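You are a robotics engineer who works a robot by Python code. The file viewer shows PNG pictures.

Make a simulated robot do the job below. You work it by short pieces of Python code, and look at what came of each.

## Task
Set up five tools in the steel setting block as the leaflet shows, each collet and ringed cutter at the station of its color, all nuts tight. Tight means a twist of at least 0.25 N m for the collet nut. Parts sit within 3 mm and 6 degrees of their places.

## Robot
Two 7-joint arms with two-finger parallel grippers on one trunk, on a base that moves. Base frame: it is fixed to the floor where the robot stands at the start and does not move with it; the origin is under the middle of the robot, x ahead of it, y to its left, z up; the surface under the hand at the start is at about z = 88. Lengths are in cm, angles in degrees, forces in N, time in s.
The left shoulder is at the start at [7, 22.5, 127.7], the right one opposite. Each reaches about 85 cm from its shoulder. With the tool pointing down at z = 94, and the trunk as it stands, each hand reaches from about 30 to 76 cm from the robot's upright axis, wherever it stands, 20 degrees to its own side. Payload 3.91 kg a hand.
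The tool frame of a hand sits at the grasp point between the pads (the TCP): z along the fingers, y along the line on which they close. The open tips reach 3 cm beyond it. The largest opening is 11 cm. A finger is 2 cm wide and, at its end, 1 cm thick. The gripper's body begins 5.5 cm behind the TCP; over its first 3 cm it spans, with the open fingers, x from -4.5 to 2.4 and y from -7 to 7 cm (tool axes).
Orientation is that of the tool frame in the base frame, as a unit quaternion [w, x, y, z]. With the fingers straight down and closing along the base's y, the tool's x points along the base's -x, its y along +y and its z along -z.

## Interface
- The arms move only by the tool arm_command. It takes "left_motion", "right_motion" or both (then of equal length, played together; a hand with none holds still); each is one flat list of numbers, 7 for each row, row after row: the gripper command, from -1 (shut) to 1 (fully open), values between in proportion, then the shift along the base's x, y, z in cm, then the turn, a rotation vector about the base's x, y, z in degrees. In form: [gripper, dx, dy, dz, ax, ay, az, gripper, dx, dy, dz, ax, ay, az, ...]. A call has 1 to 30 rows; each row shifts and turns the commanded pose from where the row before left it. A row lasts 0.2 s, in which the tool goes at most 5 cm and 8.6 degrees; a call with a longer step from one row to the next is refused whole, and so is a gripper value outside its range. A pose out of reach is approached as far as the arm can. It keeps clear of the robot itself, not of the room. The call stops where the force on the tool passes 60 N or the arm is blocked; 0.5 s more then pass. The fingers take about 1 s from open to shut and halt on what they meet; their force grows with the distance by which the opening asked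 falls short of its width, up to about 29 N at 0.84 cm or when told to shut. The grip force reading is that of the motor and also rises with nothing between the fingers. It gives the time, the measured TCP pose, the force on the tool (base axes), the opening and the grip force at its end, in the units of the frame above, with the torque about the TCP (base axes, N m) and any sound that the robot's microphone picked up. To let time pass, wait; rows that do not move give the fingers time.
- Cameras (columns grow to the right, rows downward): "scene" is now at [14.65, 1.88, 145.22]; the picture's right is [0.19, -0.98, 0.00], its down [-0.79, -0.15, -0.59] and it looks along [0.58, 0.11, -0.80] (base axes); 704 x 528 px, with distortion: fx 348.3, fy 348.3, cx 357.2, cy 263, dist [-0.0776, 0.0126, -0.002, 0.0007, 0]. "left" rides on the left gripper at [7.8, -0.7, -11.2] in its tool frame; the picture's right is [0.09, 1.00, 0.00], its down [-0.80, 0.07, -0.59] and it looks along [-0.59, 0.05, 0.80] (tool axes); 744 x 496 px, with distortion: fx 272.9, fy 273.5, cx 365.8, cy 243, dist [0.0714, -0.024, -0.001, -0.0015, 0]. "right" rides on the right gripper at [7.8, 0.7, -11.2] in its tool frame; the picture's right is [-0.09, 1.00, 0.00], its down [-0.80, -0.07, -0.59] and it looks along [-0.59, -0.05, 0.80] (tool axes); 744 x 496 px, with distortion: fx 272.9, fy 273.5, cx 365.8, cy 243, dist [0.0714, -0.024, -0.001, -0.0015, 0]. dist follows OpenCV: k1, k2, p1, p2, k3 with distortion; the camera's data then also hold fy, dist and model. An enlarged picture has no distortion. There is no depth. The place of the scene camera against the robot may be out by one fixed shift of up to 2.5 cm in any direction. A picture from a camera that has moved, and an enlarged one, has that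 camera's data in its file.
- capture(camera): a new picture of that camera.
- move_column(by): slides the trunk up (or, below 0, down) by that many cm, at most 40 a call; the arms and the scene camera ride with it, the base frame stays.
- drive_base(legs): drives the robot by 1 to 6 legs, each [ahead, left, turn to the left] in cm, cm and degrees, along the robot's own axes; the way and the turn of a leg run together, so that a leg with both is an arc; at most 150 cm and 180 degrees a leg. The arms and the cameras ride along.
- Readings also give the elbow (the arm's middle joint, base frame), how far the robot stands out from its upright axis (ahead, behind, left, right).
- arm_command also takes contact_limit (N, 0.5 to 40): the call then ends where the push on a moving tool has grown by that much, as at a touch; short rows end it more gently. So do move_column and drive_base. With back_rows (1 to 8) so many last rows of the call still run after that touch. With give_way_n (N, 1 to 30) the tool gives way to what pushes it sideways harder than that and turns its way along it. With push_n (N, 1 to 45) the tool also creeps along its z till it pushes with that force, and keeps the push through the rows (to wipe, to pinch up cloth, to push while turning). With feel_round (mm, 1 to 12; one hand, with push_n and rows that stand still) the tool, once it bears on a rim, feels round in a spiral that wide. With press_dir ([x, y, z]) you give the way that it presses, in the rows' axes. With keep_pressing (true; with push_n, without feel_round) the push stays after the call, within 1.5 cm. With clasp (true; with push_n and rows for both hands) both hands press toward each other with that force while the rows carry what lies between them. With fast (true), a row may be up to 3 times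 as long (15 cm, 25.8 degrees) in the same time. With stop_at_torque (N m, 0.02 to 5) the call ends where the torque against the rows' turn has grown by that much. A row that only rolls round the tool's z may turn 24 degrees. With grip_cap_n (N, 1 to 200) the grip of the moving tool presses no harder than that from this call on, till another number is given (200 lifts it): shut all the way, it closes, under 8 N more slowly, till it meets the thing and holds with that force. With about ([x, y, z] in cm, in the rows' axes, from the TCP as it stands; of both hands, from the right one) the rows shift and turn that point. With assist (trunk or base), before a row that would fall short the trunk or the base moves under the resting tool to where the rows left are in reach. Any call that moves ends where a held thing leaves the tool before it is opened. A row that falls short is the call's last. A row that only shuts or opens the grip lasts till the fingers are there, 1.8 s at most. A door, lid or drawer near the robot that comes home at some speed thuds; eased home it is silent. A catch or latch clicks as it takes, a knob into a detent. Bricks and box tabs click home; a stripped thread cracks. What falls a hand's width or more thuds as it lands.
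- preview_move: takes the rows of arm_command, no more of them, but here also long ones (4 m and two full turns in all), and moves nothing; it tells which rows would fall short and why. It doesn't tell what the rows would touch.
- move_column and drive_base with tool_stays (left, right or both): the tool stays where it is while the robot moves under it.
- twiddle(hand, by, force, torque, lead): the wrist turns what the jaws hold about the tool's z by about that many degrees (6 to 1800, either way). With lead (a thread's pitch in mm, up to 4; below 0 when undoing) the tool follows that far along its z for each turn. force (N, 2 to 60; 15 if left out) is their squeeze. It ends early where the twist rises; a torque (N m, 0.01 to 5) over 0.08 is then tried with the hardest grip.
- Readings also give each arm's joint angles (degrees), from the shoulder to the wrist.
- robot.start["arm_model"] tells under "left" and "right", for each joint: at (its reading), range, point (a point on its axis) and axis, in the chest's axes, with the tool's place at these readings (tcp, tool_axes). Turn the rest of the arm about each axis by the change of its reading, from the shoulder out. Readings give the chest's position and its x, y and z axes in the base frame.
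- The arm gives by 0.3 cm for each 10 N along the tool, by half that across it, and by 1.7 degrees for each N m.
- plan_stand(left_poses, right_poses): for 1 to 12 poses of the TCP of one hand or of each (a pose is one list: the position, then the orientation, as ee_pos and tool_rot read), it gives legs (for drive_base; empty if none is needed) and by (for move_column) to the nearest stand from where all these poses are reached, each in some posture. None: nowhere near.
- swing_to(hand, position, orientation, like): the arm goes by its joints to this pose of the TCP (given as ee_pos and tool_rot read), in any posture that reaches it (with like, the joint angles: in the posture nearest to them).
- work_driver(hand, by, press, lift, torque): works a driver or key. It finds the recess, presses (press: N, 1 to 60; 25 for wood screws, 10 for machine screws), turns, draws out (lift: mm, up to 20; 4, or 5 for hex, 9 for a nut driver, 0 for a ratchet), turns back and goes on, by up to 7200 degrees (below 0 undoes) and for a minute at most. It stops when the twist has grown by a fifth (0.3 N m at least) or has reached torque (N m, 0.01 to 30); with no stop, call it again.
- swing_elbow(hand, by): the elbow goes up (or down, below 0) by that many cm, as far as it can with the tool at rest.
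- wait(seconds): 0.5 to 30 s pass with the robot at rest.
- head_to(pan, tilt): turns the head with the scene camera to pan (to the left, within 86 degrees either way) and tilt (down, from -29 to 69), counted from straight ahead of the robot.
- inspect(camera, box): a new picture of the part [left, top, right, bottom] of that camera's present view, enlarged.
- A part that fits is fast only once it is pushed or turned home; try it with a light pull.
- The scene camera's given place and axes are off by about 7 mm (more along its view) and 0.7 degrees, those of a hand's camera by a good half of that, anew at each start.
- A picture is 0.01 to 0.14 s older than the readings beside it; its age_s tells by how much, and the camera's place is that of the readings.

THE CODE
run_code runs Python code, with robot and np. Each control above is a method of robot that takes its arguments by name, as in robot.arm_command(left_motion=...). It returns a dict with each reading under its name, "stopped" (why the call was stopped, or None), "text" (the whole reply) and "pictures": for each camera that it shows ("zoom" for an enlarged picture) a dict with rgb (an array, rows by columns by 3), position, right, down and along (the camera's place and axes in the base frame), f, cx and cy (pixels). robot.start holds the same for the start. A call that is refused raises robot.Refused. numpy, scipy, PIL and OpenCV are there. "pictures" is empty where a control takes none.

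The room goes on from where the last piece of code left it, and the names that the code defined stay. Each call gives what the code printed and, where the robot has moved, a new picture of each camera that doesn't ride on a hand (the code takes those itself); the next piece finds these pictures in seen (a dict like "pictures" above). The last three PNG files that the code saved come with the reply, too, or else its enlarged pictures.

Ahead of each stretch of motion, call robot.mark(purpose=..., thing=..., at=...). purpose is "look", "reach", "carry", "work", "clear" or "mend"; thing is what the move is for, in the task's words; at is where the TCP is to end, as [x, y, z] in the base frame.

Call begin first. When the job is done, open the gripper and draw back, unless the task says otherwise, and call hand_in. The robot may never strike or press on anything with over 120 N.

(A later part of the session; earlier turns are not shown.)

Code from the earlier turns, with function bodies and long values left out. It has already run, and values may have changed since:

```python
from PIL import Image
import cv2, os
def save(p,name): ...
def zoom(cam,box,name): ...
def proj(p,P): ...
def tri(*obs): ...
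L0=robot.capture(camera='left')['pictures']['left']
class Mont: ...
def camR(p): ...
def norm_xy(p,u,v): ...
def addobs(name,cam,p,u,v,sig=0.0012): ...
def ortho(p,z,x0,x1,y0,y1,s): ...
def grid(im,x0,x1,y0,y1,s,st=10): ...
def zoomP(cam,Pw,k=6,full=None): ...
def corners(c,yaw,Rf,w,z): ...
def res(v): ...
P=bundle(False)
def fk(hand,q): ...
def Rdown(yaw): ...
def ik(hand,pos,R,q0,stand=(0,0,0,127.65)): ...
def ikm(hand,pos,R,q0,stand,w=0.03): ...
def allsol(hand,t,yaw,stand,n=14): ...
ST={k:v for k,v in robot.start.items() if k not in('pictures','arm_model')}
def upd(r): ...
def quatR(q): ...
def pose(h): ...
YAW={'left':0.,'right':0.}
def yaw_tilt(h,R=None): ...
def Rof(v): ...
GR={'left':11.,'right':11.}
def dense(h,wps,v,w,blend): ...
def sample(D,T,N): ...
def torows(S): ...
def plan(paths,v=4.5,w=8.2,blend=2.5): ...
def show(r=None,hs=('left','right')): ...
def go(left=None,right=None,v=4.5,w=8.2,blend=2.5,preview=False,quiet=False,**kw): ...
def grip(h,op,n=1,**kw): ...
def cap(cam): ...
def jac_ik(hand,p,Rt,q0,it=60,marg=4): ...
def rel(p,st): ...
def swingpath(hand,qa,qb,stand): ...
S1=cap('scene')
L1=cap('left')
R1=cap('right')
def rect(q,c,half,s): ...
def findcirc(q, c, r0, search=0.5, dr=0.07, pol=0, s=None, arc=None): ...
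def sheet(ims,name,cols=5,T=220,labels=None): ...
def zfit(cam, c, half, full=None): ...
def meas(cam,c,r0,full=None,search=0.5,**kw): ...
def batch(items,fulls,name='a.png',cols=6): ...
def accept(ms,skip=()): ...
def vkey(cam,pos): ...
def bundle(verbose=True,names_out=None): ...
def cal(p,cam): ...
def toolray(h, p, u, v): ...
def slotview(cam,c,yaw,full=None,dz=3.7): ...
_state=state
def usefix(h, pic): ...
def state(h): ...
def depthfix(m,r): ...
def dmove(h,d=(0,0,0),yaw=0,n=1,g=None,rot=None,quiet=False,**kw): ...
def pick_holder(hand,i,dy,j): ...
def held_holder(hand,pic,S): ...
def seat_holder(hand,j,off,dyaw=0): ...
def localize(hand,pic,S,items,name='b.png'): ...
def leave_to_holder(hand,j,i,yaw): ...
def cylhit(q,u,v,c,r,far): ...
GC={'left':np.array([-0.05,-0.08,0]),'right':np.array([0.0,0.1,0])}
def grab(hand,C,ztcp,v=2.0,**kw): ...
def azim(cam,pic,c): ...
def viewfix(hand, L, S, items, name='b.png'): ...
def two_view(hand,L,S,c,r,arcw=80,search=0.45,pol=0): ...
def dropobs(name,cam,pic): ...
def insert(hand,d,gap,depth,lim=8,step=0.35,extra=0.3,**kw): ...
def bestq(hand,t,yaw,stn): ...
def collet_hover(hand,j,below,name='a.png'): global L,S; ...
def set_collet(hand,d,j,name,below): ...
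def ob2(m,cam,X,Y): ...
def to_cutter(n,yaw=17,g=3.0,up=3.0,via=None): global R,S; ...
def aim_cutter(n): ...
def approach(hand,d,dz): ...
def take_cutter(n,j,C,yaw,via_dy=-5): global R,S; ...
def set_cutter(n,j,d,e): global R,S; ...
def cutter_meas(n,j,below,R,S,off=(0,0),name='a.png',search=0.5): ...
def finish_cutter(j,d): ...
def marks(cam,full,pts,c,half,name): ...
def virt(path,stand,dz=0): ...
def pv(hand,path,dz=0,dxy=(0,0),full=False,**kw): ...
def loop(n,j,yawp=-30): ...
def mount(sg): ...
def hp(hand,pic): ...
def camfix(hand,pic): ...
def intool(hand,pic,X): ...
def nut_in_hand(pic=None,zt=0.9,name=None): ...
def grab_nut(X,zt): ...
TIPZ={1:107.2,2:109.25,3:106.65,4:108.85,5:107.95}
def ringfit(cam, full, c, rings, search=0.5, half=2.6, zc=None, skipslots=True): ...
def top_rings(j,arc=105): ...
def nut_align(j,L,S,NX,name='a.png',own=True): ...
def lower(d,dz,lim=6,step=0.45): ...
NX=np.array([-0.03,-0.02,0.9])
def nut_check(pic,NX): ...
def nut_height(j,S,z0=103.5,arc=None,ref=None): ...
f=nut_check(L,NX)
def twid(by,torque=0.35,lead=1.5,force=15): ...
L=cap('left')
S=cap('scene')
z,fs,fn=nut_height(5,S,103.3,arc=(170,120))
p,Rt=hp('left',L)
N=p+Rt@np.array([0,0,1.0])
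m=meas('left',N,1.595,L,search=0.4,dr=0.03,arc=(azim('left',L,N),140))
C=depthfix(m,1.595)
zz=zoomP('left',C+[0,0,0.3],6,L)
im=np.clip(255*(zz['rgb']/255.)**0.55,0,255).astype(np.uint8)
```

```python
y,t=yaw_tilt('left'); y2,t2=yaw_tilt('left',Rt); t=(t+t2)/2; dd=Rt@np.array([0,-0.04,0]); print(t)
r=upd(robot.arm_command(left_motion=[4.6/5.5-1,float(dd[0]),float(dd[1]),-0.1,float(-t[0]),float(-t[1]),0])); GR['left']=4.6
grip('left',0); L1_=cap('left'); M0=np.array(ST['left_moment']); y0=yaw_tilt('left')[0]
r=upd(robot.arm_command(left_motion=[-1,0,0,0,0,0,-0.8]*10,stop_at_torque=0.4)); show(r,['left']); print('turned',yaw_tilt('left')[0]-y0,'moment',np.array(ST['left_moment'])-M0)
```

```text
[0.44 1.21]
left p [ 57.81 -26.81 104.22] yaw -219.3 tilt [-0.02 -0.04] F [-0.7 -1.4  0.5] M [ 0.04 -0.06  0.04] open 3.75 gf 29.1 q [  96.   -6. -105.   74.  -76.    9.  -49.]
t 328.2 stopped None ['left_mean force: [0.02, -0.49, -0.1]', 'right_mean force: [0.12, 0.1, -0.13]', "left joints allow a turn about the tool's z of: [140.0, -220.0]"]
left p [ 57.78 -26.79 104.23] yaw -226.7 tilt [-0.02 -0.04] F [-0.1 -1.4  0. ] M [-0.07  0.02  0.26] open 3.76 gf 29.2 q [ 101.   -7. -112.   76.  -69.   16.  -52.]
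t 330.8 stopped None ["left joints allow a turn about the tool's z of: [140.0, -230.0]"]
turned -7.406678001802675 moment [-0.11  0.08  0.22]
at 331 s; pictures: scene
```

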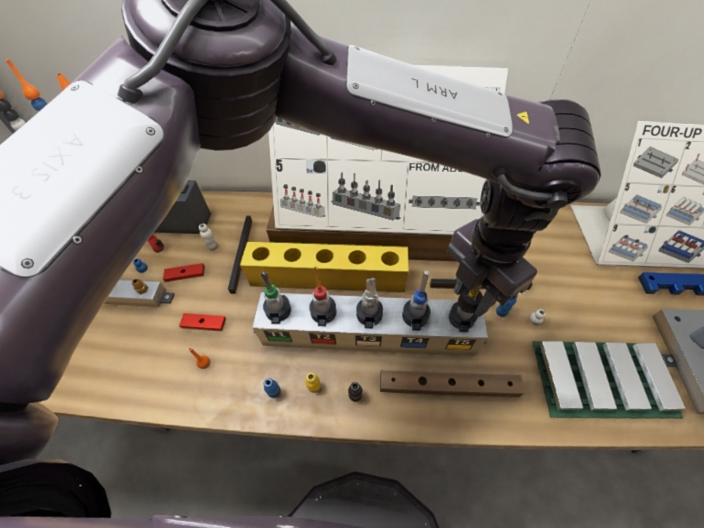

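```python
L2_=cap('left'); print(ST['text'][-300:])
def crop(pic,box=(310,150,420,270),k=6):
    im=np.ascontiguousarray(pic['rgb'])[box[1]:box[3],box[0]:box[2]]; im=np.clip(255*(im/255.)**0.5,0,255).astype(np.uint8); return cv2.resize(im,None,fx=k,fy=k,interpolation=cv2.INTER_CUBIC)
Image.fromarray(np.concatenate([crop(L1_,(310,120,420,260),5),crop(L2_,(310,120,420,260),5)],1)).save('a.png')
S2=cap('scene'); z2=zoomP('scene',P['top5']+[0,0,1],6,S2); Image.fromarray(np.clip(255*(z2['rgb']/255.)**0.6,0,255).astype(np.uint8)).save('b.png')
```

```text
's z of: [140.0, -230.0]
trunk travel left (down, up): [-84.5, 9.5]
robot x, y, heading: [11.78, -17.53, 0.1]
stands out: [54.4, 26.5, 28.4, 58.3]
chest position: [12.25, -17.64, 134.61]
chest axes: [[1.0, -0.0007, -0.0038], [0.0008, 1.0, 0.0022], [0.0038, -0.0022, 1.0]]
head pan, tilt: [11.0, 53.3]
at 331 s; pictures: a.png, b.png
```

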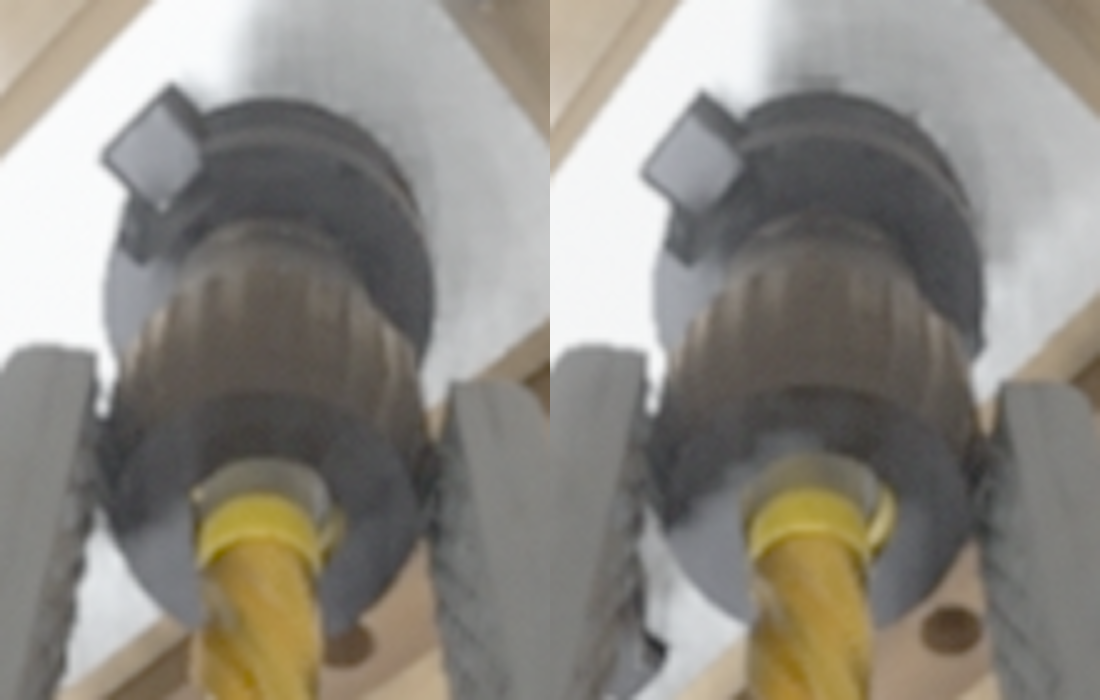

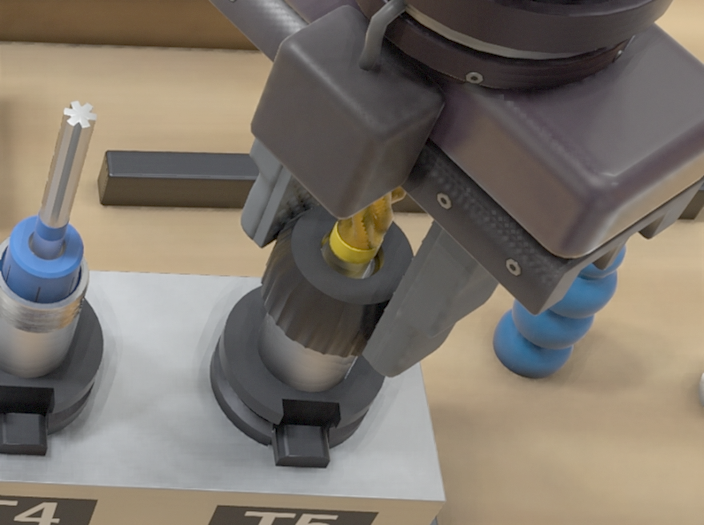

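```python
y0=yaw_tilt('left')[0]
for k in range(5):
    r=upd(robot.arm_command(left_motion=[-1,0,0,0,0,0,-2.0]*4,stop_at_torque=0.3)); YAW['left']=_state('left')[3]
    M=np.array(ST['left_moment']); print(k,'turned %.1f'%(YAW['left']-y0),'M',M,'F',np.array(ST['left_force']),'open',ST['left_opening'],r['stopped'],[l for l in r['text'].split('\n') if 'sound' in l or 'heard' in l])
    if M[2]>0.42 or r['stopped']: break
L3_=cap('left'); Image.fromarray(np.concatenate([crop(L2_,(310,120,420,260),5),crop(L3_,(310,120,420,260),5)],1)).save('a.png')
```

```text
0 turned -8.4 M [0.01 0.03 0.05] F [-0.8  0.1  2.9] open 3.67 None []
1 turned -11.7 M [ 0.   -0.1  -0.03] F [ 0.2 -1.4 -0.8] open 3.62 stopped in row 4 (left hand): the torque grew by the amount asked; the commanded pose is now the measured one []
at 333 s; pictures: scene, a.png
```

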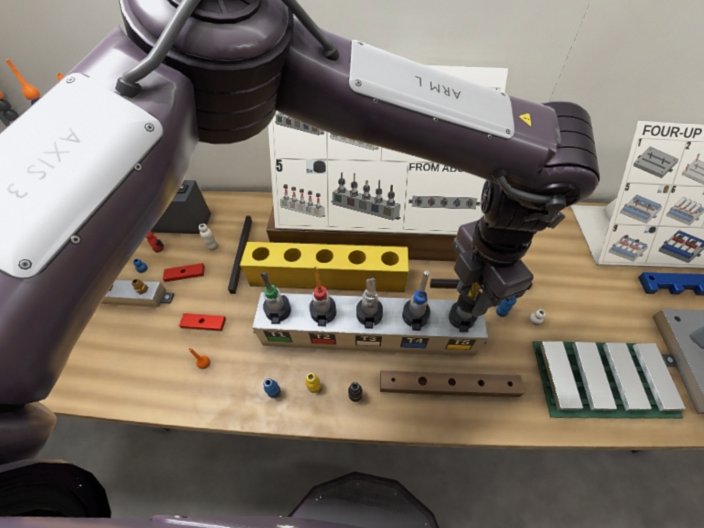

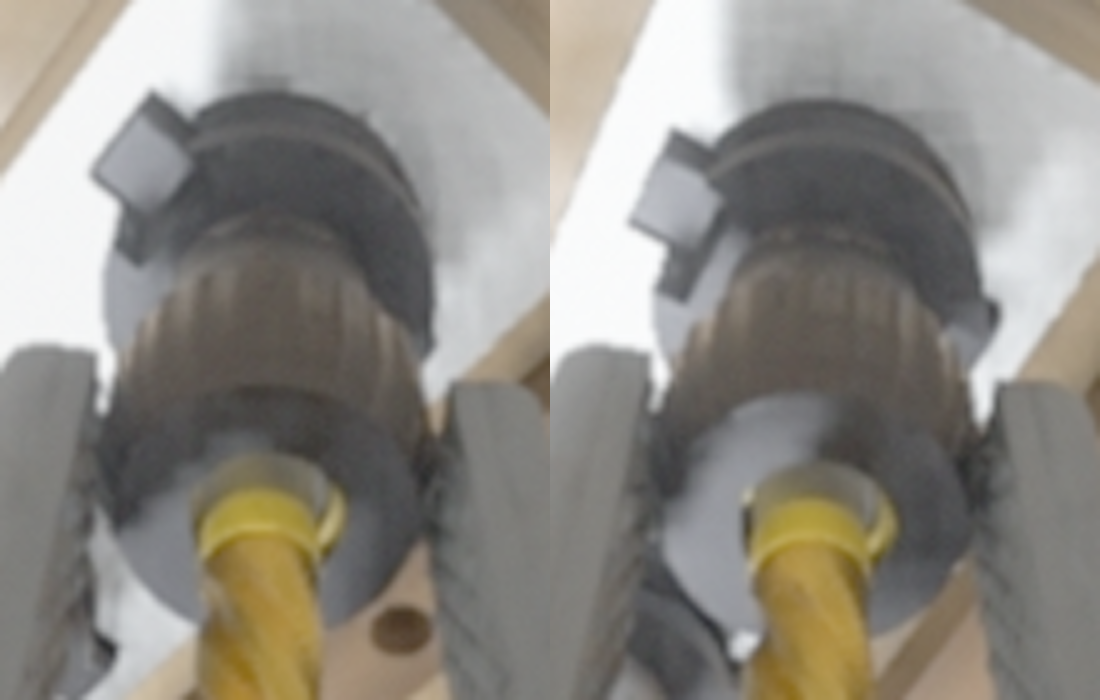

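```python
print(ST['text'][-900:-380])
def unwrap(cam,z,c,ztop,a0,a1,r=1.88):
    q=cal(z,cam); a=np.radians(np.arange(a0,a1,0.2)); h=np.arange(ztop-0.5,ztop-2.7,-0.02)
    A,H=np.meshgrid(a,h); X=np.c_[c[0]+r*np.cos(A.ravel()),c[1]+r*np.sin(A.ravel()),H.ravel()]
    uv=proj(q,X).reshape(*A.shape,2).astype(np.float32); im=cv2.remap(np.ascontiguousarray(z['rgb']).astype(np.uint8),uv[...,0],uv[...,1],cv2.INTER_CUBIC).astype(float)
    im=np.clip((im-np.percentile(im,2))/(np.percentile(im,70)*1.3-np.percentile(im,2))*255,0,255).astype(np.uint8)
    for t in range(int(np.ceil(a0/15))*15,int(a1),15): cv2.line(im,(int((t-a0)*5),0),(int((t-a0)*5),8),(255,0,255),1)
    return im
def nut_center(cam,z,c):
    C,r_,ov,ok=findcirc(cal(z,cam),c,1.595,0.35,0.02); return C
c0=np.r_[P['top5'][:2],103.35]; S3=cap('scene'); z3=zoomP('scene',P['top5']+[0,0,1],6,S3); zz3=zoomP('left',c0+[0,0,-0.8],6,L3_)
ims=[]
for cam,z_ in (('scene',z2),('scene',z3)):
    C=nut_center(cam,z_,c0); print(C); ims.append(unwrap(cam,z_,C,103.35,100,230))
for cam,z_ in (('left',zz),('left',zz3)):
    C=nut_center(cam,z_,c0); print(C); ims.append(unwrap(cam,z_,C,103.35,-115,15))
Image.fromarray(np.concatenate(ims,0)).resize((1300,880)).save('a.png')
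```

```text
.1, -0.03]
left_opening: 3.62
left_finger_force: 26.5
left_joint angles: [102.7, -7.9, -114.2, 76.8, -67.1, 17.8, -62.6]
left_elbow: [47.57, -0.77, 140.42]
right_ee_pos: [51.76, -54.21, 115.55]
right_tool_rot: [0.0, -0.298, 0.954, 0.001]
right_force: [-0.1, -0.1, -0.6]
right_moment: [0.04, 0.02, 0.02]
right_opening: 6.03
right_finger_force: 0.1
right_joint angles: [149.9, 69.9, -145.1, 116.6, -84.8, 16.7, 93.5]
right_elbow: [25.81, -67.55, 143.67]
left joints allow a turn about the tool's z of: [130.0, -240.0]
trun
[ 57.66 -26.72 103.35]
[ 57.67 -26.75 103.35]
[ 57.71 -26.67 103.35]
[ 57.52 -26.81 103.35]
at 333 s; pictures: a.png
```

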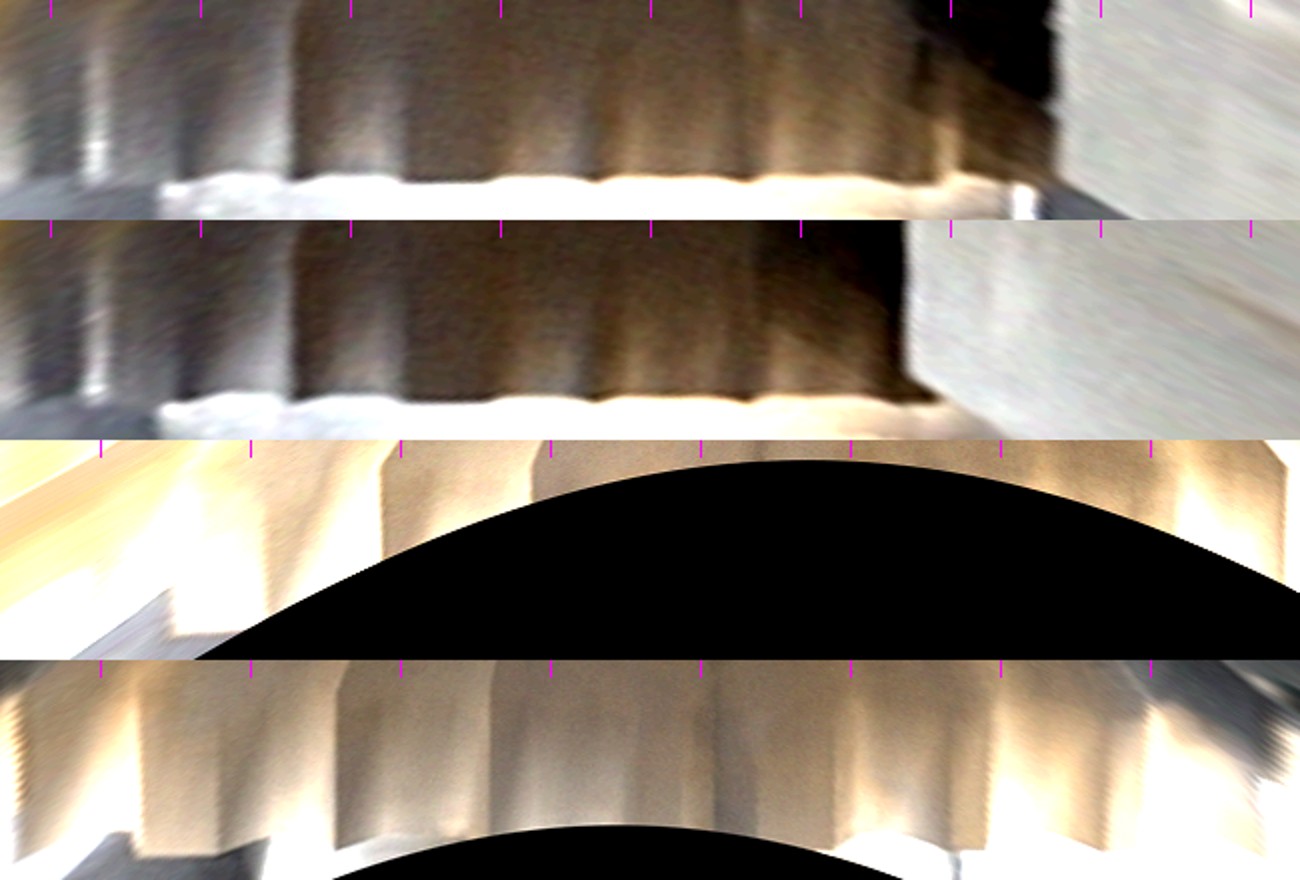

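```python
def leave_nut(j,dyaw=40):
    s0=state('left'); robot.mark(purpose='clear',thing='collet nut at T%d'%j,at=[s0[0],s0[1],114])
    if ST['left_opening']<4.5: grip('left',5.4)
    s0=state('left'); r=go(left=[dict(p=s0[:3]+[0,0,3.0],g=5.4,v=3,b=0.5),dict(p=[s0[0],s0[1],113.8],yaw=s0[3]+dyaw*0.5,b=1.5),dict(p=[s0[0]-3,s0[1]+3,114.5],yaw=s0[3]+dyaw)]); return r
r=leave_nut(5)
S=cap('scene'); z,fs,fn=nut_height(5,S,103.3,arc=(170,150)); save(zoomP('scene',P['top5']+[0,2,2],6,S),'a.png')
cur=np.array(ST['robot x, y, heading'],float); c=P['nutB']
def reach_path(c,yawp,zh=99.0):
    return [dict(p=[c[0]-10,c[1]-34,113.5],yaw=(state('left')[3]+yawp)/2-10,b=8),dict(p=[c[0]-4,c[1]-14,107],yaw=yawp-12,b=6),dict(p=[c[0]-0.5,c[1]-1.5,zh+2.5],yaw=yawp,b=2.5),dict(p=[c[0],c[1],zh])]
for stand in ((13,-9,0),(13.5,-8,0)):
    T=P['col4']
    pv('left',virt(reach_path(c,-30)+[dict(p=[c[0],c[1],91.8],b=0),dict(p=[c[0],c[1],100],b=2),dict(p=[c[0]-6,c[1]-22,107],b=6),dict(p=[T[0]-4,T[1]+20,115],yaw=-80,b=5),dict(p=[T[0],T[1],114],yaw=-82),dict(p=[T[0],T[1],104.2])],np.array(stand,float)),full=True)
```

```text
left p [ 57.96 -26.72 104.27] yaw -238.2 tilt [ 0.02 -0.06] F [ 0.4  0.5 -0.3] M [0.01 0.02 0.  ] open 5.44 gf 0.0 q [ 103.   -8. -114.   77.  -67.   18.  -62.]
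t 333.6 stopped None ['left_mean force: [-0.1, -0.67, -0.31]', 'right_mean force: [-0.02, -0.15, 0.15]', "left joints allow a turn about the tool's z of: [130.0, -240.0]"]
left p [ 54.8  -23.94 114.42] yaw -197.8 tilt [-0.01 -0.05] F [-0.3 -0.2  0.6] M [-0.04 -0.03  0.02] open 5.44 gf 0.0 q [ 118.    1. -109.   92.  -70.   27.  -16.]
t 335.5 stopped None ["left joints allow a turn about the tool's z of: [180.0, -190.0]"]
  station 5 flange [-0.1  -0.06] q 1.30 nut [ 0.09 -0.03] q 1.32 -> top z 103.38 side -0.07
   30 rows; every row is in reach
   30 rows; every row is in reach
at 335 s; pictures: scene, a.png
```

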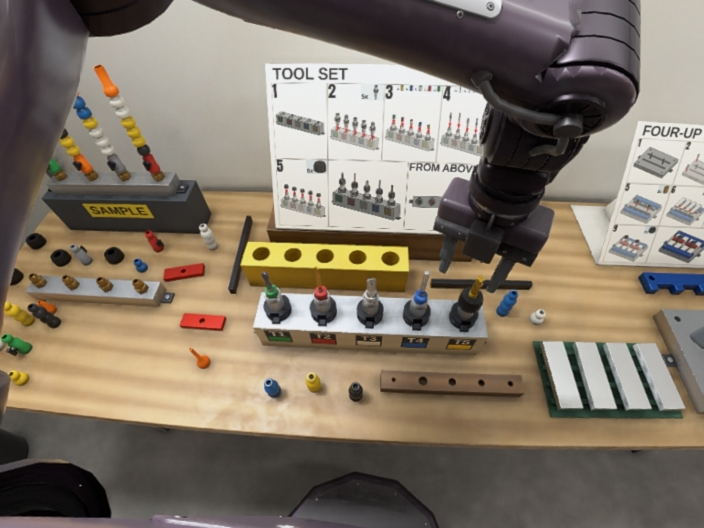

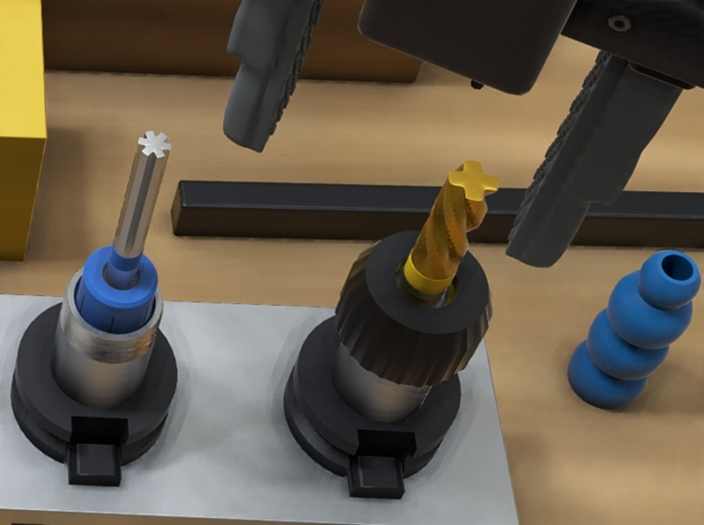

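```python
Sa=cal(S1,'scene'); La=cal(L1,'left'); Ra=cal(R1,'right'); Sb=cal(S,'scene'); L0c=cal(L0,'left')
items={'grey top':((Sa,102,220),(La,604,203),(Sb,73,248)),'red valve top':((Sa,181,206),(Sb,149,234),(L0c,447,266)),'blue ball top':((Sa,171,237),(La,509,195),(Sb,139,262)),
'nipple1':((Sa,57,254),(La,664,153)),'nipple2':((Sa,92,254),(La,608,157)),'nipple3':((Sa,131,256),(La,553,160)),
'sample base front top left':((Sa,65,170),(La,667,266)),'sample base front top right':((Sa,236,173),(La,452,274)),'sample bar front top right':((Sa,214,154),(Sb,175,181)),
'hose tip1':((Sa,10,31),(La,740,482)),'yellow hose top':((Sa,26,282),(La,715,100)),'black hose top':((Sa,56,283),(La,664,103))}
for k,v in items.items():
    X,e=tri(*v); print(k,X,e)
z=zoom('scene',[0,170,130,300],'a.png')
```

```text
grey top [58.36 53.21 96.28] [0.25, 0.19, 0.1]
red valve top [66.94 41.13 93.68] [0.13, 0.14, 0.01]
blue ball top [60.48 41.01 91.4 ] [0.04, 0.17, 0.14]
nipple1 [50.81 59.99 93.48] [0.01, 0.01]
nipple2 [51.66 51.28 94.53] [0.13, 0.13]
nipple3 [52.7  43.37 94.55] [0.07, 0.07]
sample base front top left [67.61 67.51 99.47] [0.25, 0.25]
sample base front top right [80.55 35.94 91.6 ] [0.68, 0.68]
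sample bar front top right [ 77.02  36.5  100.35] [0.5, 0.5]
hose tip1 [ 31.28   3.99 139.34] [1.22, 1.22]
yellow hose top [43.32 60.09 94.76] [0.21, 0.21]
black hose top [44.2  53.37 95.14] [0.07, 0.07]
at 335 s; pictures: a.png
```

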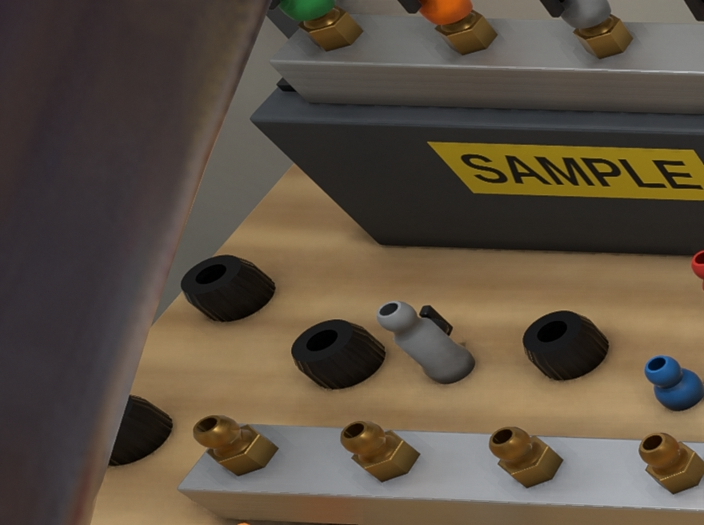

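```python
def drive_to(x,y):
    c_=np.array(ST['robot x, y, heading'],float); a=np.radians(c_[2]); d=np.array([x,y])-c_[:2]
    r=upd(robot.drive_base(legs=[[float(np.cos(a)*d[0]+np.sin(a)*d[1]),float(-np.sin(a)*d[0]+np.cos(a)*d[1]),0]])); print('base',ST['robot x, y, heading'],'t',r['time'],r['stopped']); return r
def to_nut(n,j,stand,yawp,zh=96.5):
    global L,S,cur
    c=P[n]; robot.mark(purpose='reach',thing='collet nut for T%d'%j,at=[c[0],c[1],91.7])
    r=drive_to(*stand)
    if r['stopped']: return None
    cur=np.array(ST['robot x, y, heading'],float); y0=state('left')[3]; s0=state('left')
    path=[dict(p=[c[0]-10,max(c[1]-34,s0[1]+18),113.8],yaw=y0+(yawp-y0)*0.5,b=8),dict(p=[c[0]-4,c[1]-13,107],yaw=y0+(yawp-y0)*0.88,b=6),dict(p=[c[0]-0.5,c[1]-1.2,101.0],yaw=yawp,g=5.1,b=2),dict(p=[c[0],c[1],zh],v=3)]
    t=pv('left',path+[dict(p=[c[0],c[1],91.7])])
    if 'every row' not in t: return None
    r=go(left=path); L=cap('left'); save(L,'c.png')
    m=meas('left',np.r_[c[:2],90.8],0.81,L,dr=0.04,pol=1,search=0.7); m2=meas('left',m['C'],1.595*m['r']/0.813,L,dr=0.02,search=0.15); C=depthfix(m2,1.595); X=intool('left',L,C)
    print(m['C'],m['r'],m2['r'],C,'in tool',X,intool('left',L,depthfix(m,0.813))); save(zoomP('left',C,4,L),'a.png'); return X
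X=to_nut('nutB',4,(13.2,-8.7),-15)
```

```text
base [13.04, -8.58, -0.1] t 337.2 None
   26 rows; every row is in reach
left p [62.27 49.48 96.47] yaw -15.1 tilt [-0.04  0.05] F [ 0.  -0.6  0.1] M [-0.03 -0.02 -0.01] open 5.14 gf 0.1 q [  93.   60. -125.   52.  -64.   20.   71.]
t 343.4 stopped None ["left joints allow a turn about the tool's z of: [250.0, -110.0]"]
[62.23 49.87 90.8 ] 0.8207450970512531 1.6071952163518834 [62.17 49.88 90.93] in tool [0.05 0.47 5.67] [0.06 0.47 5.64]
at 343 s; pictures: scene, c.png, a.png
```

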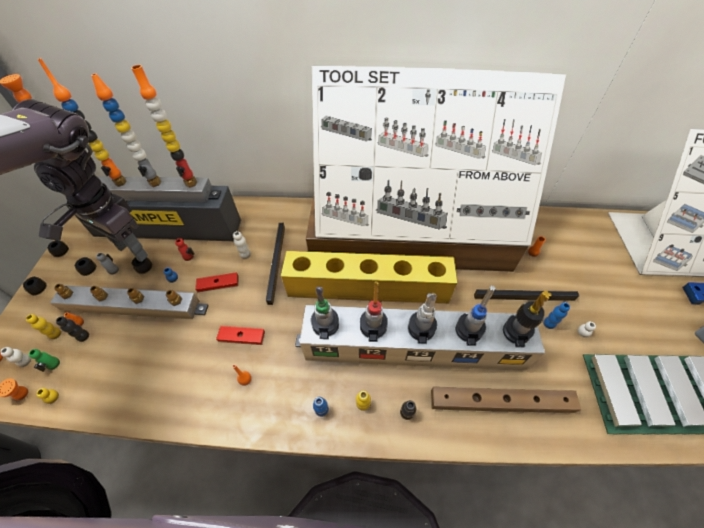

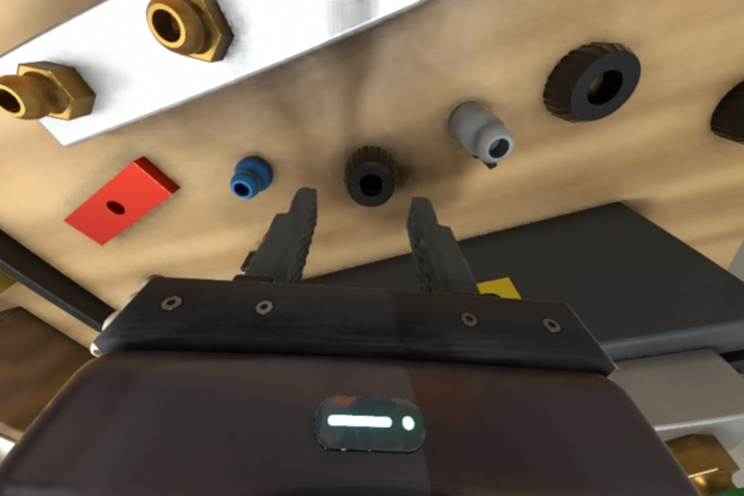

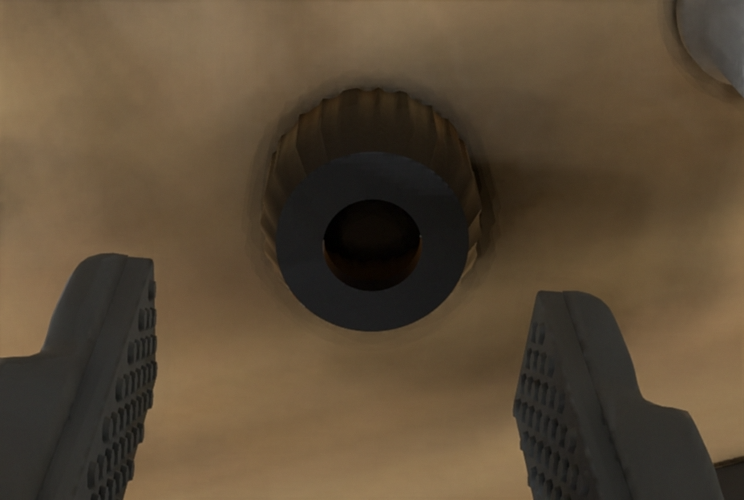

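```python
def grab_nut(X,zt):
    R_=pose('left')[1]; d=R_@(np.array(X)-GC['left']-[0,0,zt]); g=float(GR['left']/5.5-1)
    rows=[g,d[0]*0.7,d[1]*0.7,d[2]*0.25,0,0,0, g,d[0]*0.3,d[1]*0.3,d[2]*0.35,0,0,0, g,0,0,d[2]*0.28,0,0,0, g,0,0,d[2]*0.12,0,0,0]
    upd(robot.arm_command(left_motion=[float(x) for x in rows])); grip('left',0); return nut_in_hand(zt=zt,name='a.png')
def carry_nut(j,NX,yaw=-82):
    global L,S
    s0=state('left'); T=P['top%d'%j]; zh=TIPZ[j]+1.2+2.4+NX[2]
    path=[dict(p=s0[:3]+[0,0,4],v=2.0,b=0.8),dict(p=s0[:3]+[-1,-2,9],b=3),dict(p=[s0[0]-7,s0[1]-22,108],b=6),dict(p=[T[0]-5,T[1]+14,114.6],yaw=yaw+5,b=5),dict(p=[T[0]-1.5,T[1]+2.0,114.2],yaw=yaw,b=1.5),dict(p=[T[0],T[1],zh],v=2.5)]
    t=pv('left',path+[dict(p=[T[0],T[1],104.2])],v=4)
    if 'every row' not in t: return None
    robot.mark(purpose='carry',thing='collet nut to station T%d'%j,at=[T[0],T[1],104.7])
    r=go(left=path,v=4)
    if r['stopped']: return None
    L=cap('left'); S=cap('scene'); NX2=nut_in_hand(L,zt=NX[2]); d,N=nut_align(j,L,S,NX2,'b.png'); save(zoomP('left',T+[0,0,4],4,L),'c.png'); return d,N,NX2
NX=grab_nut(X,0.9)
if np.hypot(*NX[:2])<0.3 and 0.6<NX[2]<1.2: d,N,NX=carry_nut(4,NX)
```

```text
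left p [62.11 49.97 91.82] yaw -15.1 tilt [-0.03  0.1 ] F [-0.9 -0.2  0.4] M [ 0.02 -0.03 -0.01] open 3.71 gf 29.3 q [  82.   55. -123.   43.  -57.   24.   72.]
t 345.6 stopped None ['left_mean force: [-0.23, 0.15, 0.41]', 'right_mean force: [0.04, 0.1, 0.17]', "left joints allow a turn about the tool's z of: [250.0, -120.0]"]
 nut top in tool [-0.14 -0.03  0.86] by outer edge [-0.17 -0.02  0.91] r 0.816 1.588
   25 rows; every row is in reach
left p [ 56.57 -18.91 113.27] yaw -81.7 tilt [ 0.   -0.06] F [-0.9  0.1 -1.5] M [-0.01  0.03  0.  ] open 3.7 gf 29.5 q [ 117.   -7. -111.   85.  -68.   28.  101.]
t 350.7 stopped None ["left joints allow a turn about the tool's z of: [120.0, -80.0]"]
 nut top in tool [-0.13 -0.03  0.84] by outer edge [-0.15 -0.02  0.88] r 0.814 1.590
  hand fit [-0.02  0.12] q 1.37
  hand fit [-0.03  0.09] q 2.03
  nut by hand [ 56.48 -19.12 112.45] shift [ 0.02 -0.09  0.05]
  scene fit [0.03 0.03] q 1.17 nut by scene [ 56.45 -19.18 112.45] q 1.49
 nut [ 56.48 -19.14 112.43] DELTA holder [  0.13   0.32 -10.7 ] collet [0.22 0.29] tilt [-0.13 -0.14]
at 351 s; pictures: scene, a.png, b.png, c.png
```

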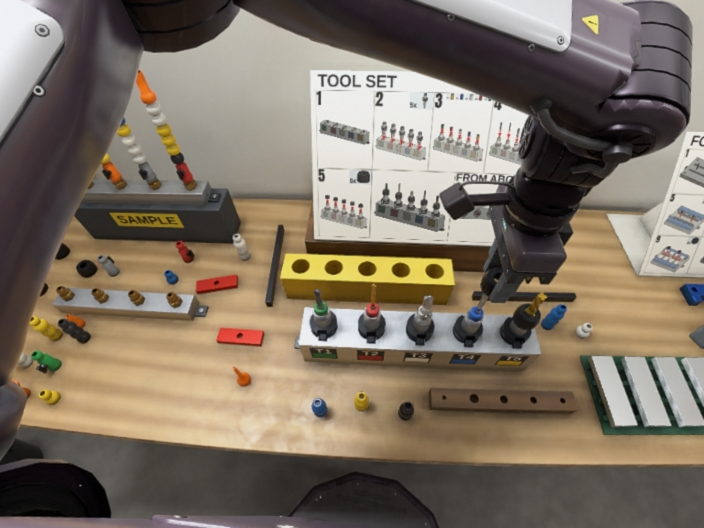

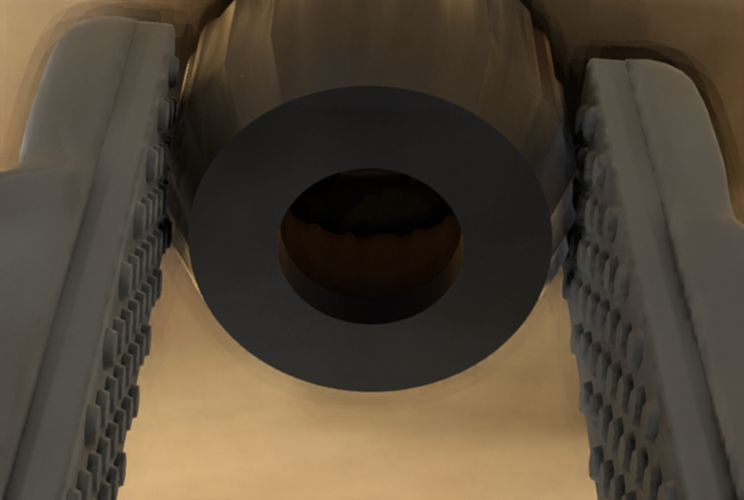

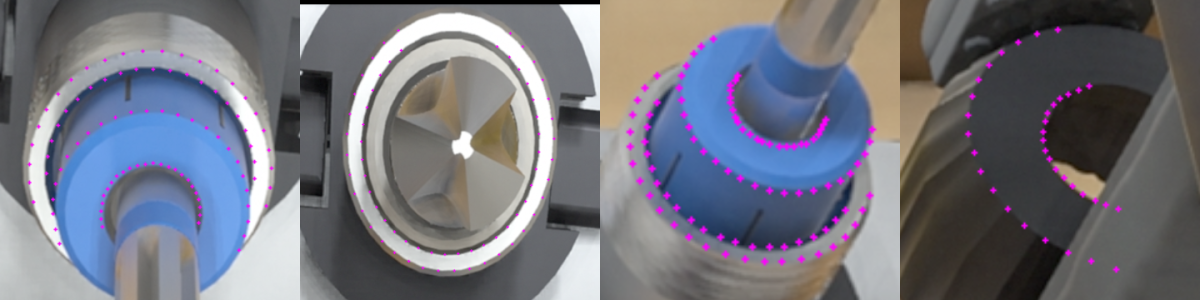

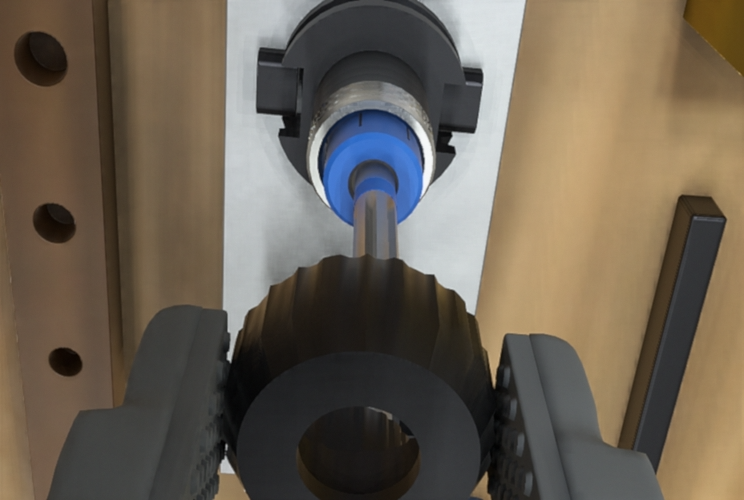

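```python
import inspect as _ins
state()
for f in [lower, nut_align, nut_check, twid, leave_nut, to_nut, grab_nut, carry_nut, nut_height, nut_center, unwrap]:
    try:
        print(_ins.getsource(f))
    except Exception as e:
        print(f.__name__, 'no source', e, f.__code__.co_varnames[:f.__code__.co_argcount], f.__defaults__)
```

```text
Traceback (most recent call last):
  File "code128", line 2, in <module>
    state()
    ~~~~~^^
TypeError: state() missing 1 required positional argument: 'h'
at 351 s; pictures: none, as the robot has not moved
```

```python
import inspect as _ins
print(state('left'))
print(N,d,NX)
```

```text
[ 56.57 -18.91 113.27 -81.72   0.    -0.06   0.  ]
[ 56.48 -19.14 112.43] [  0.13   0.32 -10.7 ] [-0.13 -0.03  0.84]
at 351 s; pictures: none, as the robot has not moved
```

```python
robot.mark(purpose='carry',thing='collet nut to station T4',at=[56.72,-18.6,104.7])
r=lower((0.15,0.31), N[2]-106.0)
L=cap('left');S=cap('scene'); nut_check(L,NX); d,N=nut_align(4,L,S,NX)
save(zoomP('scene',P['top4']+[0,0,3],5,S),'b.png')
```

```text
left p [ 56.85 -18.36 106.83] yaw -81.7 tilt [ 0.   -0.06] F [ 0.4 -0.6 -1.5] M [-0.01  0.05  0.  ] open 3.7 gf 28.9 q [ 110.   -8. -116.   84.  -63.   22.  102.]
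t 354.9 stopped None ["left joints allow a turn about the tool's z of: [110.0, -80.0]"]
 went down 6.44 of 6.43
  nut shift in the grip [ 0.  0. -0.] q 2.33
  hand fit [0.08 0.  ] q 1.79
  nut by hand [ 56.8  -18.57 106.14] shift [-0.07 -0.   -0.  ]
  scene fit [-0.07  0.04] q 1.32 nut by scene [ 56.8  -18.64 106.14] q 1.36
 nut [ 56.8  -18.59 106.18] DELTA holder [-0.19 -0.22 -4.44] collet [-0.1  -0.26] tilt [-0.14 -0.05]
at 355 s; pictures: scene, a.png, b.png
```

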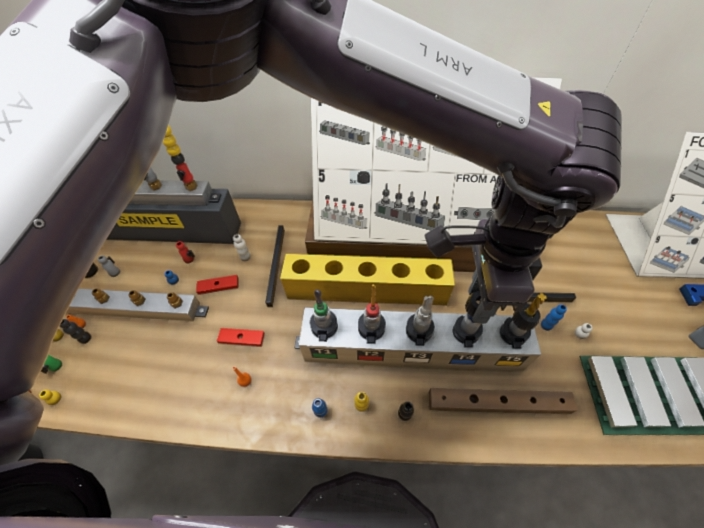

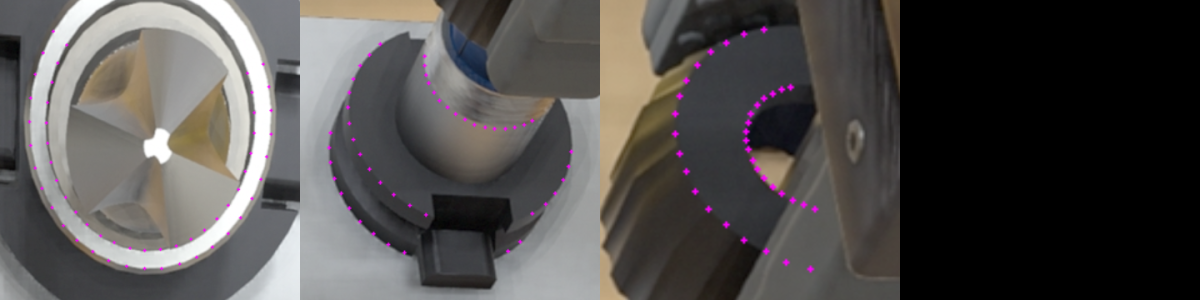

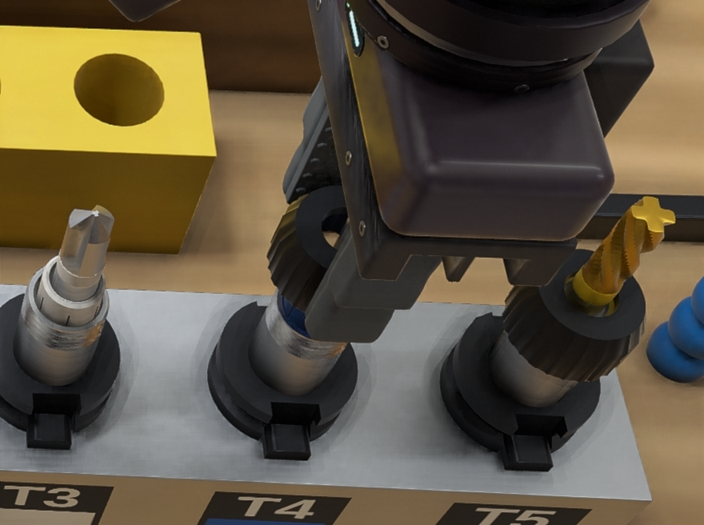

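```python
r=lower((-0.14,-0.19),3.1,lim=5,step=0.3)
L=cap('left');S=cap('scene'); nut_check(L,NX); d,N=nut_align(4,L,S,NX)
save(zoomP('scene',P['top4']+[0,0,3],5,S),'b.png')
```

```text
left p [ 56.63 -18.57 104.64] yaw -81.7 tilt [0. 0.] F [-0.9  1.2 -0.5] M [-0.03  0.11 -0.03] open 3.67 gf 28.8 q [ 108.   -9. -118.   84.  -61.   21.  102.]
t 357.2 stopped stopped in row 9 (left hand): the force on the tool changed by as much as was asked; the commanded pose now lies on the row's line, as far along as the tool got ["left joints allow a turn about the tool's z of: [100.0, -80.0]", "stopped in row 9 (left hand): the force on the tool changed by as much as was asked; the commanded pose now lies on the row's line, as far along as the tool got"]
 went down 2.19 of 3.10
  nut shift in the grip [ 0.01  0.   -0.  ] q 2.05
  hand fit [-0.06  0.11] q 1.56
  nut by hand [ 56.59 -18.78 103.92] shift [ 0.06 -0.1   0.  ]
  scene fit [-0.07  0.03] q 1.35 nut by scene [ 56.59 -18.81 103.92] q 1.33
 nut [ 56.59 -18.79 103.93] DELTA holder [ 0.02 -0.02 -2.2 ] collet [ 0.1  -0.06] tilt [-0.16 -0.07]
at 357 s; pictures: scene, a.png, b.png
```

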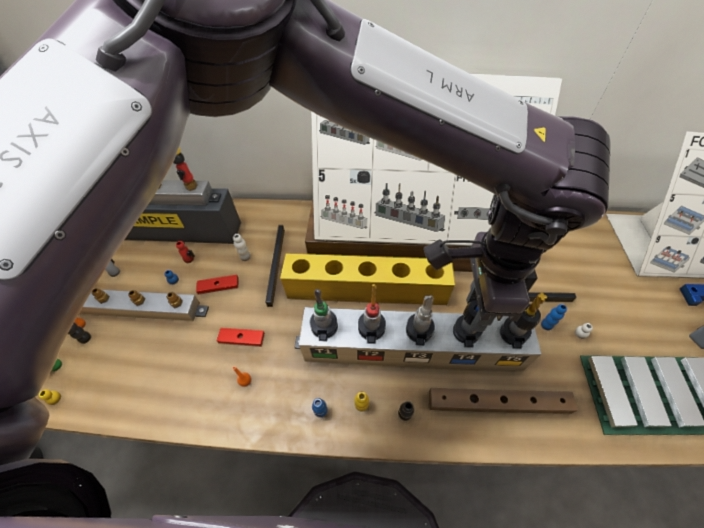

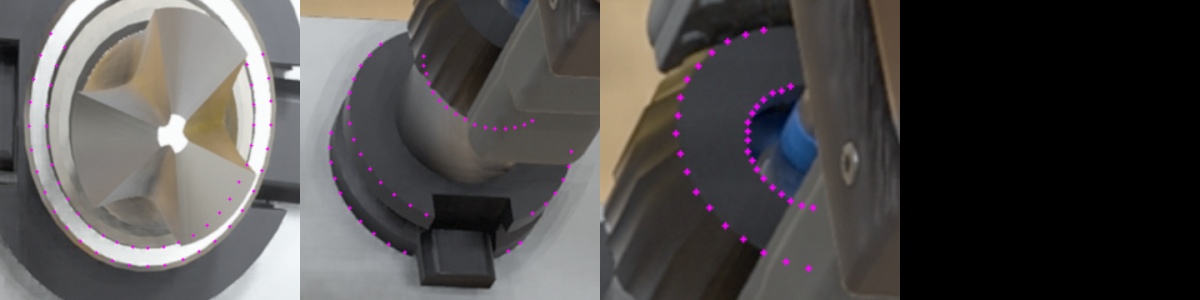

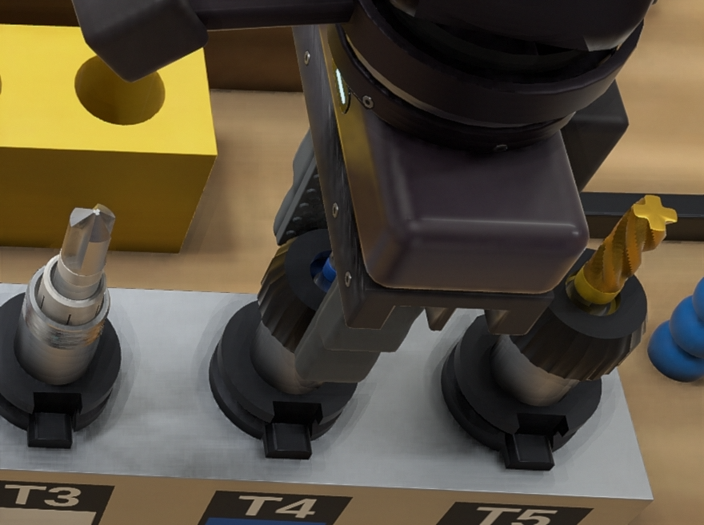

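```python
robot.mark(purpose='work',thing='collet nut at T4',at=[56.63,-18.6,104.1])
r=twid(1500,torque=0.45)
print(r['text'])
L=cap('left');S=cap('scene')
save(zoomP('scene',P['top4']+[0,0,3],5,S),'b.png'); save(L,'c.png')
```

```text
left p [ 56.68 -18.85 104.45] yaw -162.4 tilt [-0.03 -0.1 ] F [-0.4 -0.3 -0.2] M [0.   0.   0.01] open 5.66 gf 0.0 q [  96.   -6. -104.   79.  -76.    8.   13.]
t 424.8 stopped None ['left_mean force: [0.17, 0.69, -0.45]', 'right_mean force: [0.11, -0.02, -0.32]', 'fingers rolled: 740.0', 'strokes: 9']
time: 424.8
left_ee_pos: [56.68, -18.85, 104.45]
left_tool_rot: [0.001, 0.988, 0.153, 0.002]
left_force: [-0.4, -0.3, -0.2]
left_mean force: [0.17, 0.69, -0.45]
left_moment: [0.0, 0.0, 0.01]
left_opening: 5.66
left_finger_force: 0.0
left_joint angles: [96.1, -5.9, -104.4, 79.2, -75.9, 8.3, 13.3]
left_elbow: [49.6, 9.11, 137.45]
right_ee_pos: [53.16, -45.37, 115.47]
right_tool_rot: [0.002, -0.299, 0.954, 0.0]
right_force: [0.0, 0.2, -0.2]
right_mean force: [0.11, -0.02, -0.32]
right_moment: [-0.01, -0.02, -0.03]
right_opening: 6.03
right_finger_force: 0.1
right_joint angles: [150.2, 69.7, -145.6, 116.6, -84.4, 16.7, 93.6]
right_elbow: [27.13, -59.2, 144.07]
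trunk travel left (down, up): [-84.3, 9.7]
robot x, y, heading: [13.04, -8.63, -0.1]
stands out: [53.2, 26.5, 28.2, 58.3]
chest position: [13.77, -8.9, 134.77]
chest axes: [[1.0, -0.0005, -0.0038], [0.0006, 1.0, 0.0023], [0.0038, -0.0023, 1.0]]
head pan, tilt: [11.0, 53.3]
fingers rolled: 740.0
strokes: 9
at 425 s; pictures: scene, b.png, c.png
```

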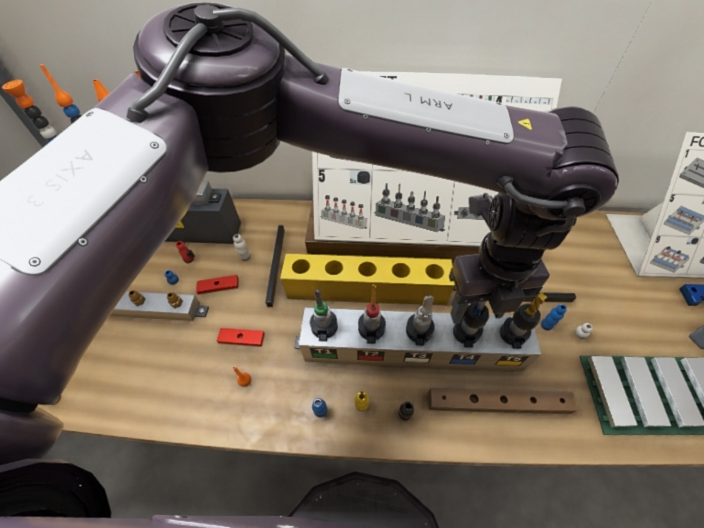

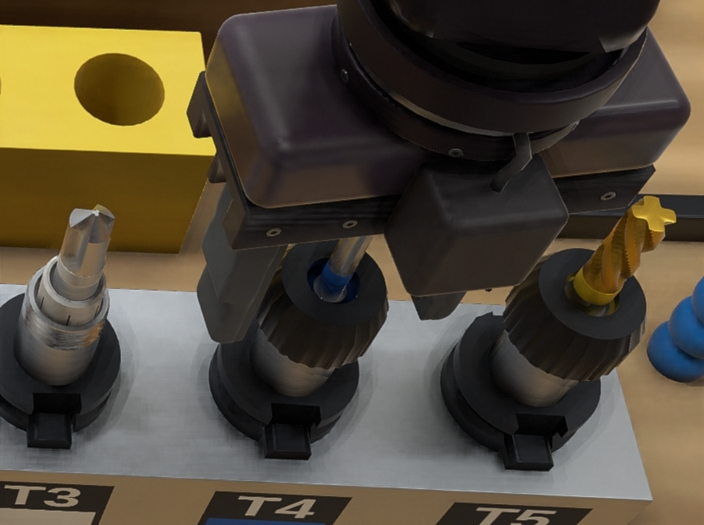

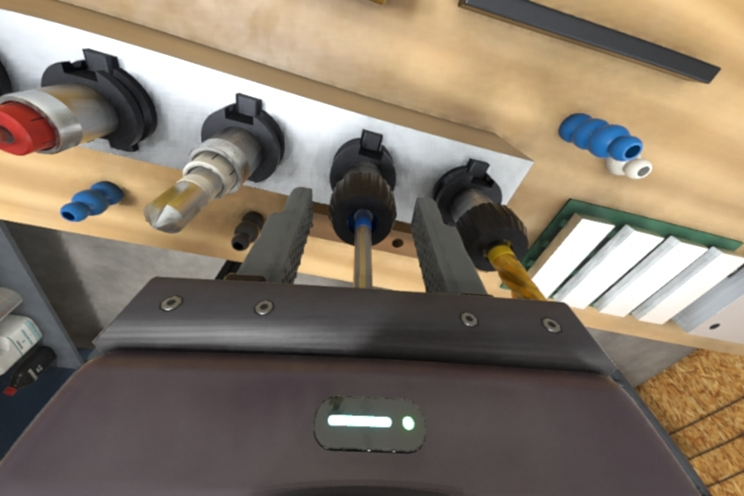

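```python
z,fs,fn=nut_height(4,S,103.5,arc=(170,120))
r=twid(900,torque=0.45)
print(r['text'][-400:])
L=cap('left');S=cap('scene')
z,fs,fn=nut_height(4,S,103.4,arc=(170,120))
save(zoomP('scene',P['top4']+[0,0,3],5,S),'b.png'); save(L,'c.png')
```

```text
station 4 flange [-0.15 -0.  ] q 1.34 nut [ 0.07 -0.03] q 1.31 -> top z 103.55 side -0.07
left p [ 56.61 -18.83 104.41] yaw -257.2 tilt [0.15 0.11] F [-0.3 -0.6  0.1] M [ 0.   -0.02  0.03] open 5.62 gf 0.2 q [  99.   -7. -108.   79.  -73.   12.  -80.]
t 476.4 stopped the twist at the wrist rose to the torque asked for ['left_mean force: [0.01, -0.49, -0.32]', 'right_mean force: [-0.09, -0.04, 0.04]', 'fingers rolled: 632.0', 'strokes: 7']
t_elbow: [27.13, -59.2, 144.07]
trunk travel left (down, up): [-84.3, 9.7]
robot x, y, heading: [13.03, -8.63, -0.1]
stands out: [49.4, 26.5, 28.4, 58.3]
chest position: [13.77, -8.89, 134.77]
chest axes: [[1.0, -0.0005, -0.0038], [0.0005, 1.0, 0.0022], [0.0038, -0.0022, 1.0]]
head pan, tilt: [11.0, 53.3]
fingers rolled: 632.0
strokes: 7
stopped: the twist at the wrist rose to the torque asked for
  station 4 flange [-0.17  0.  ] q 1.31 nut [0.03 0.01] q 1.21 -> top z 103.38 side -0.06
at 476 s; pictures: scene, b.png, c.png
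```

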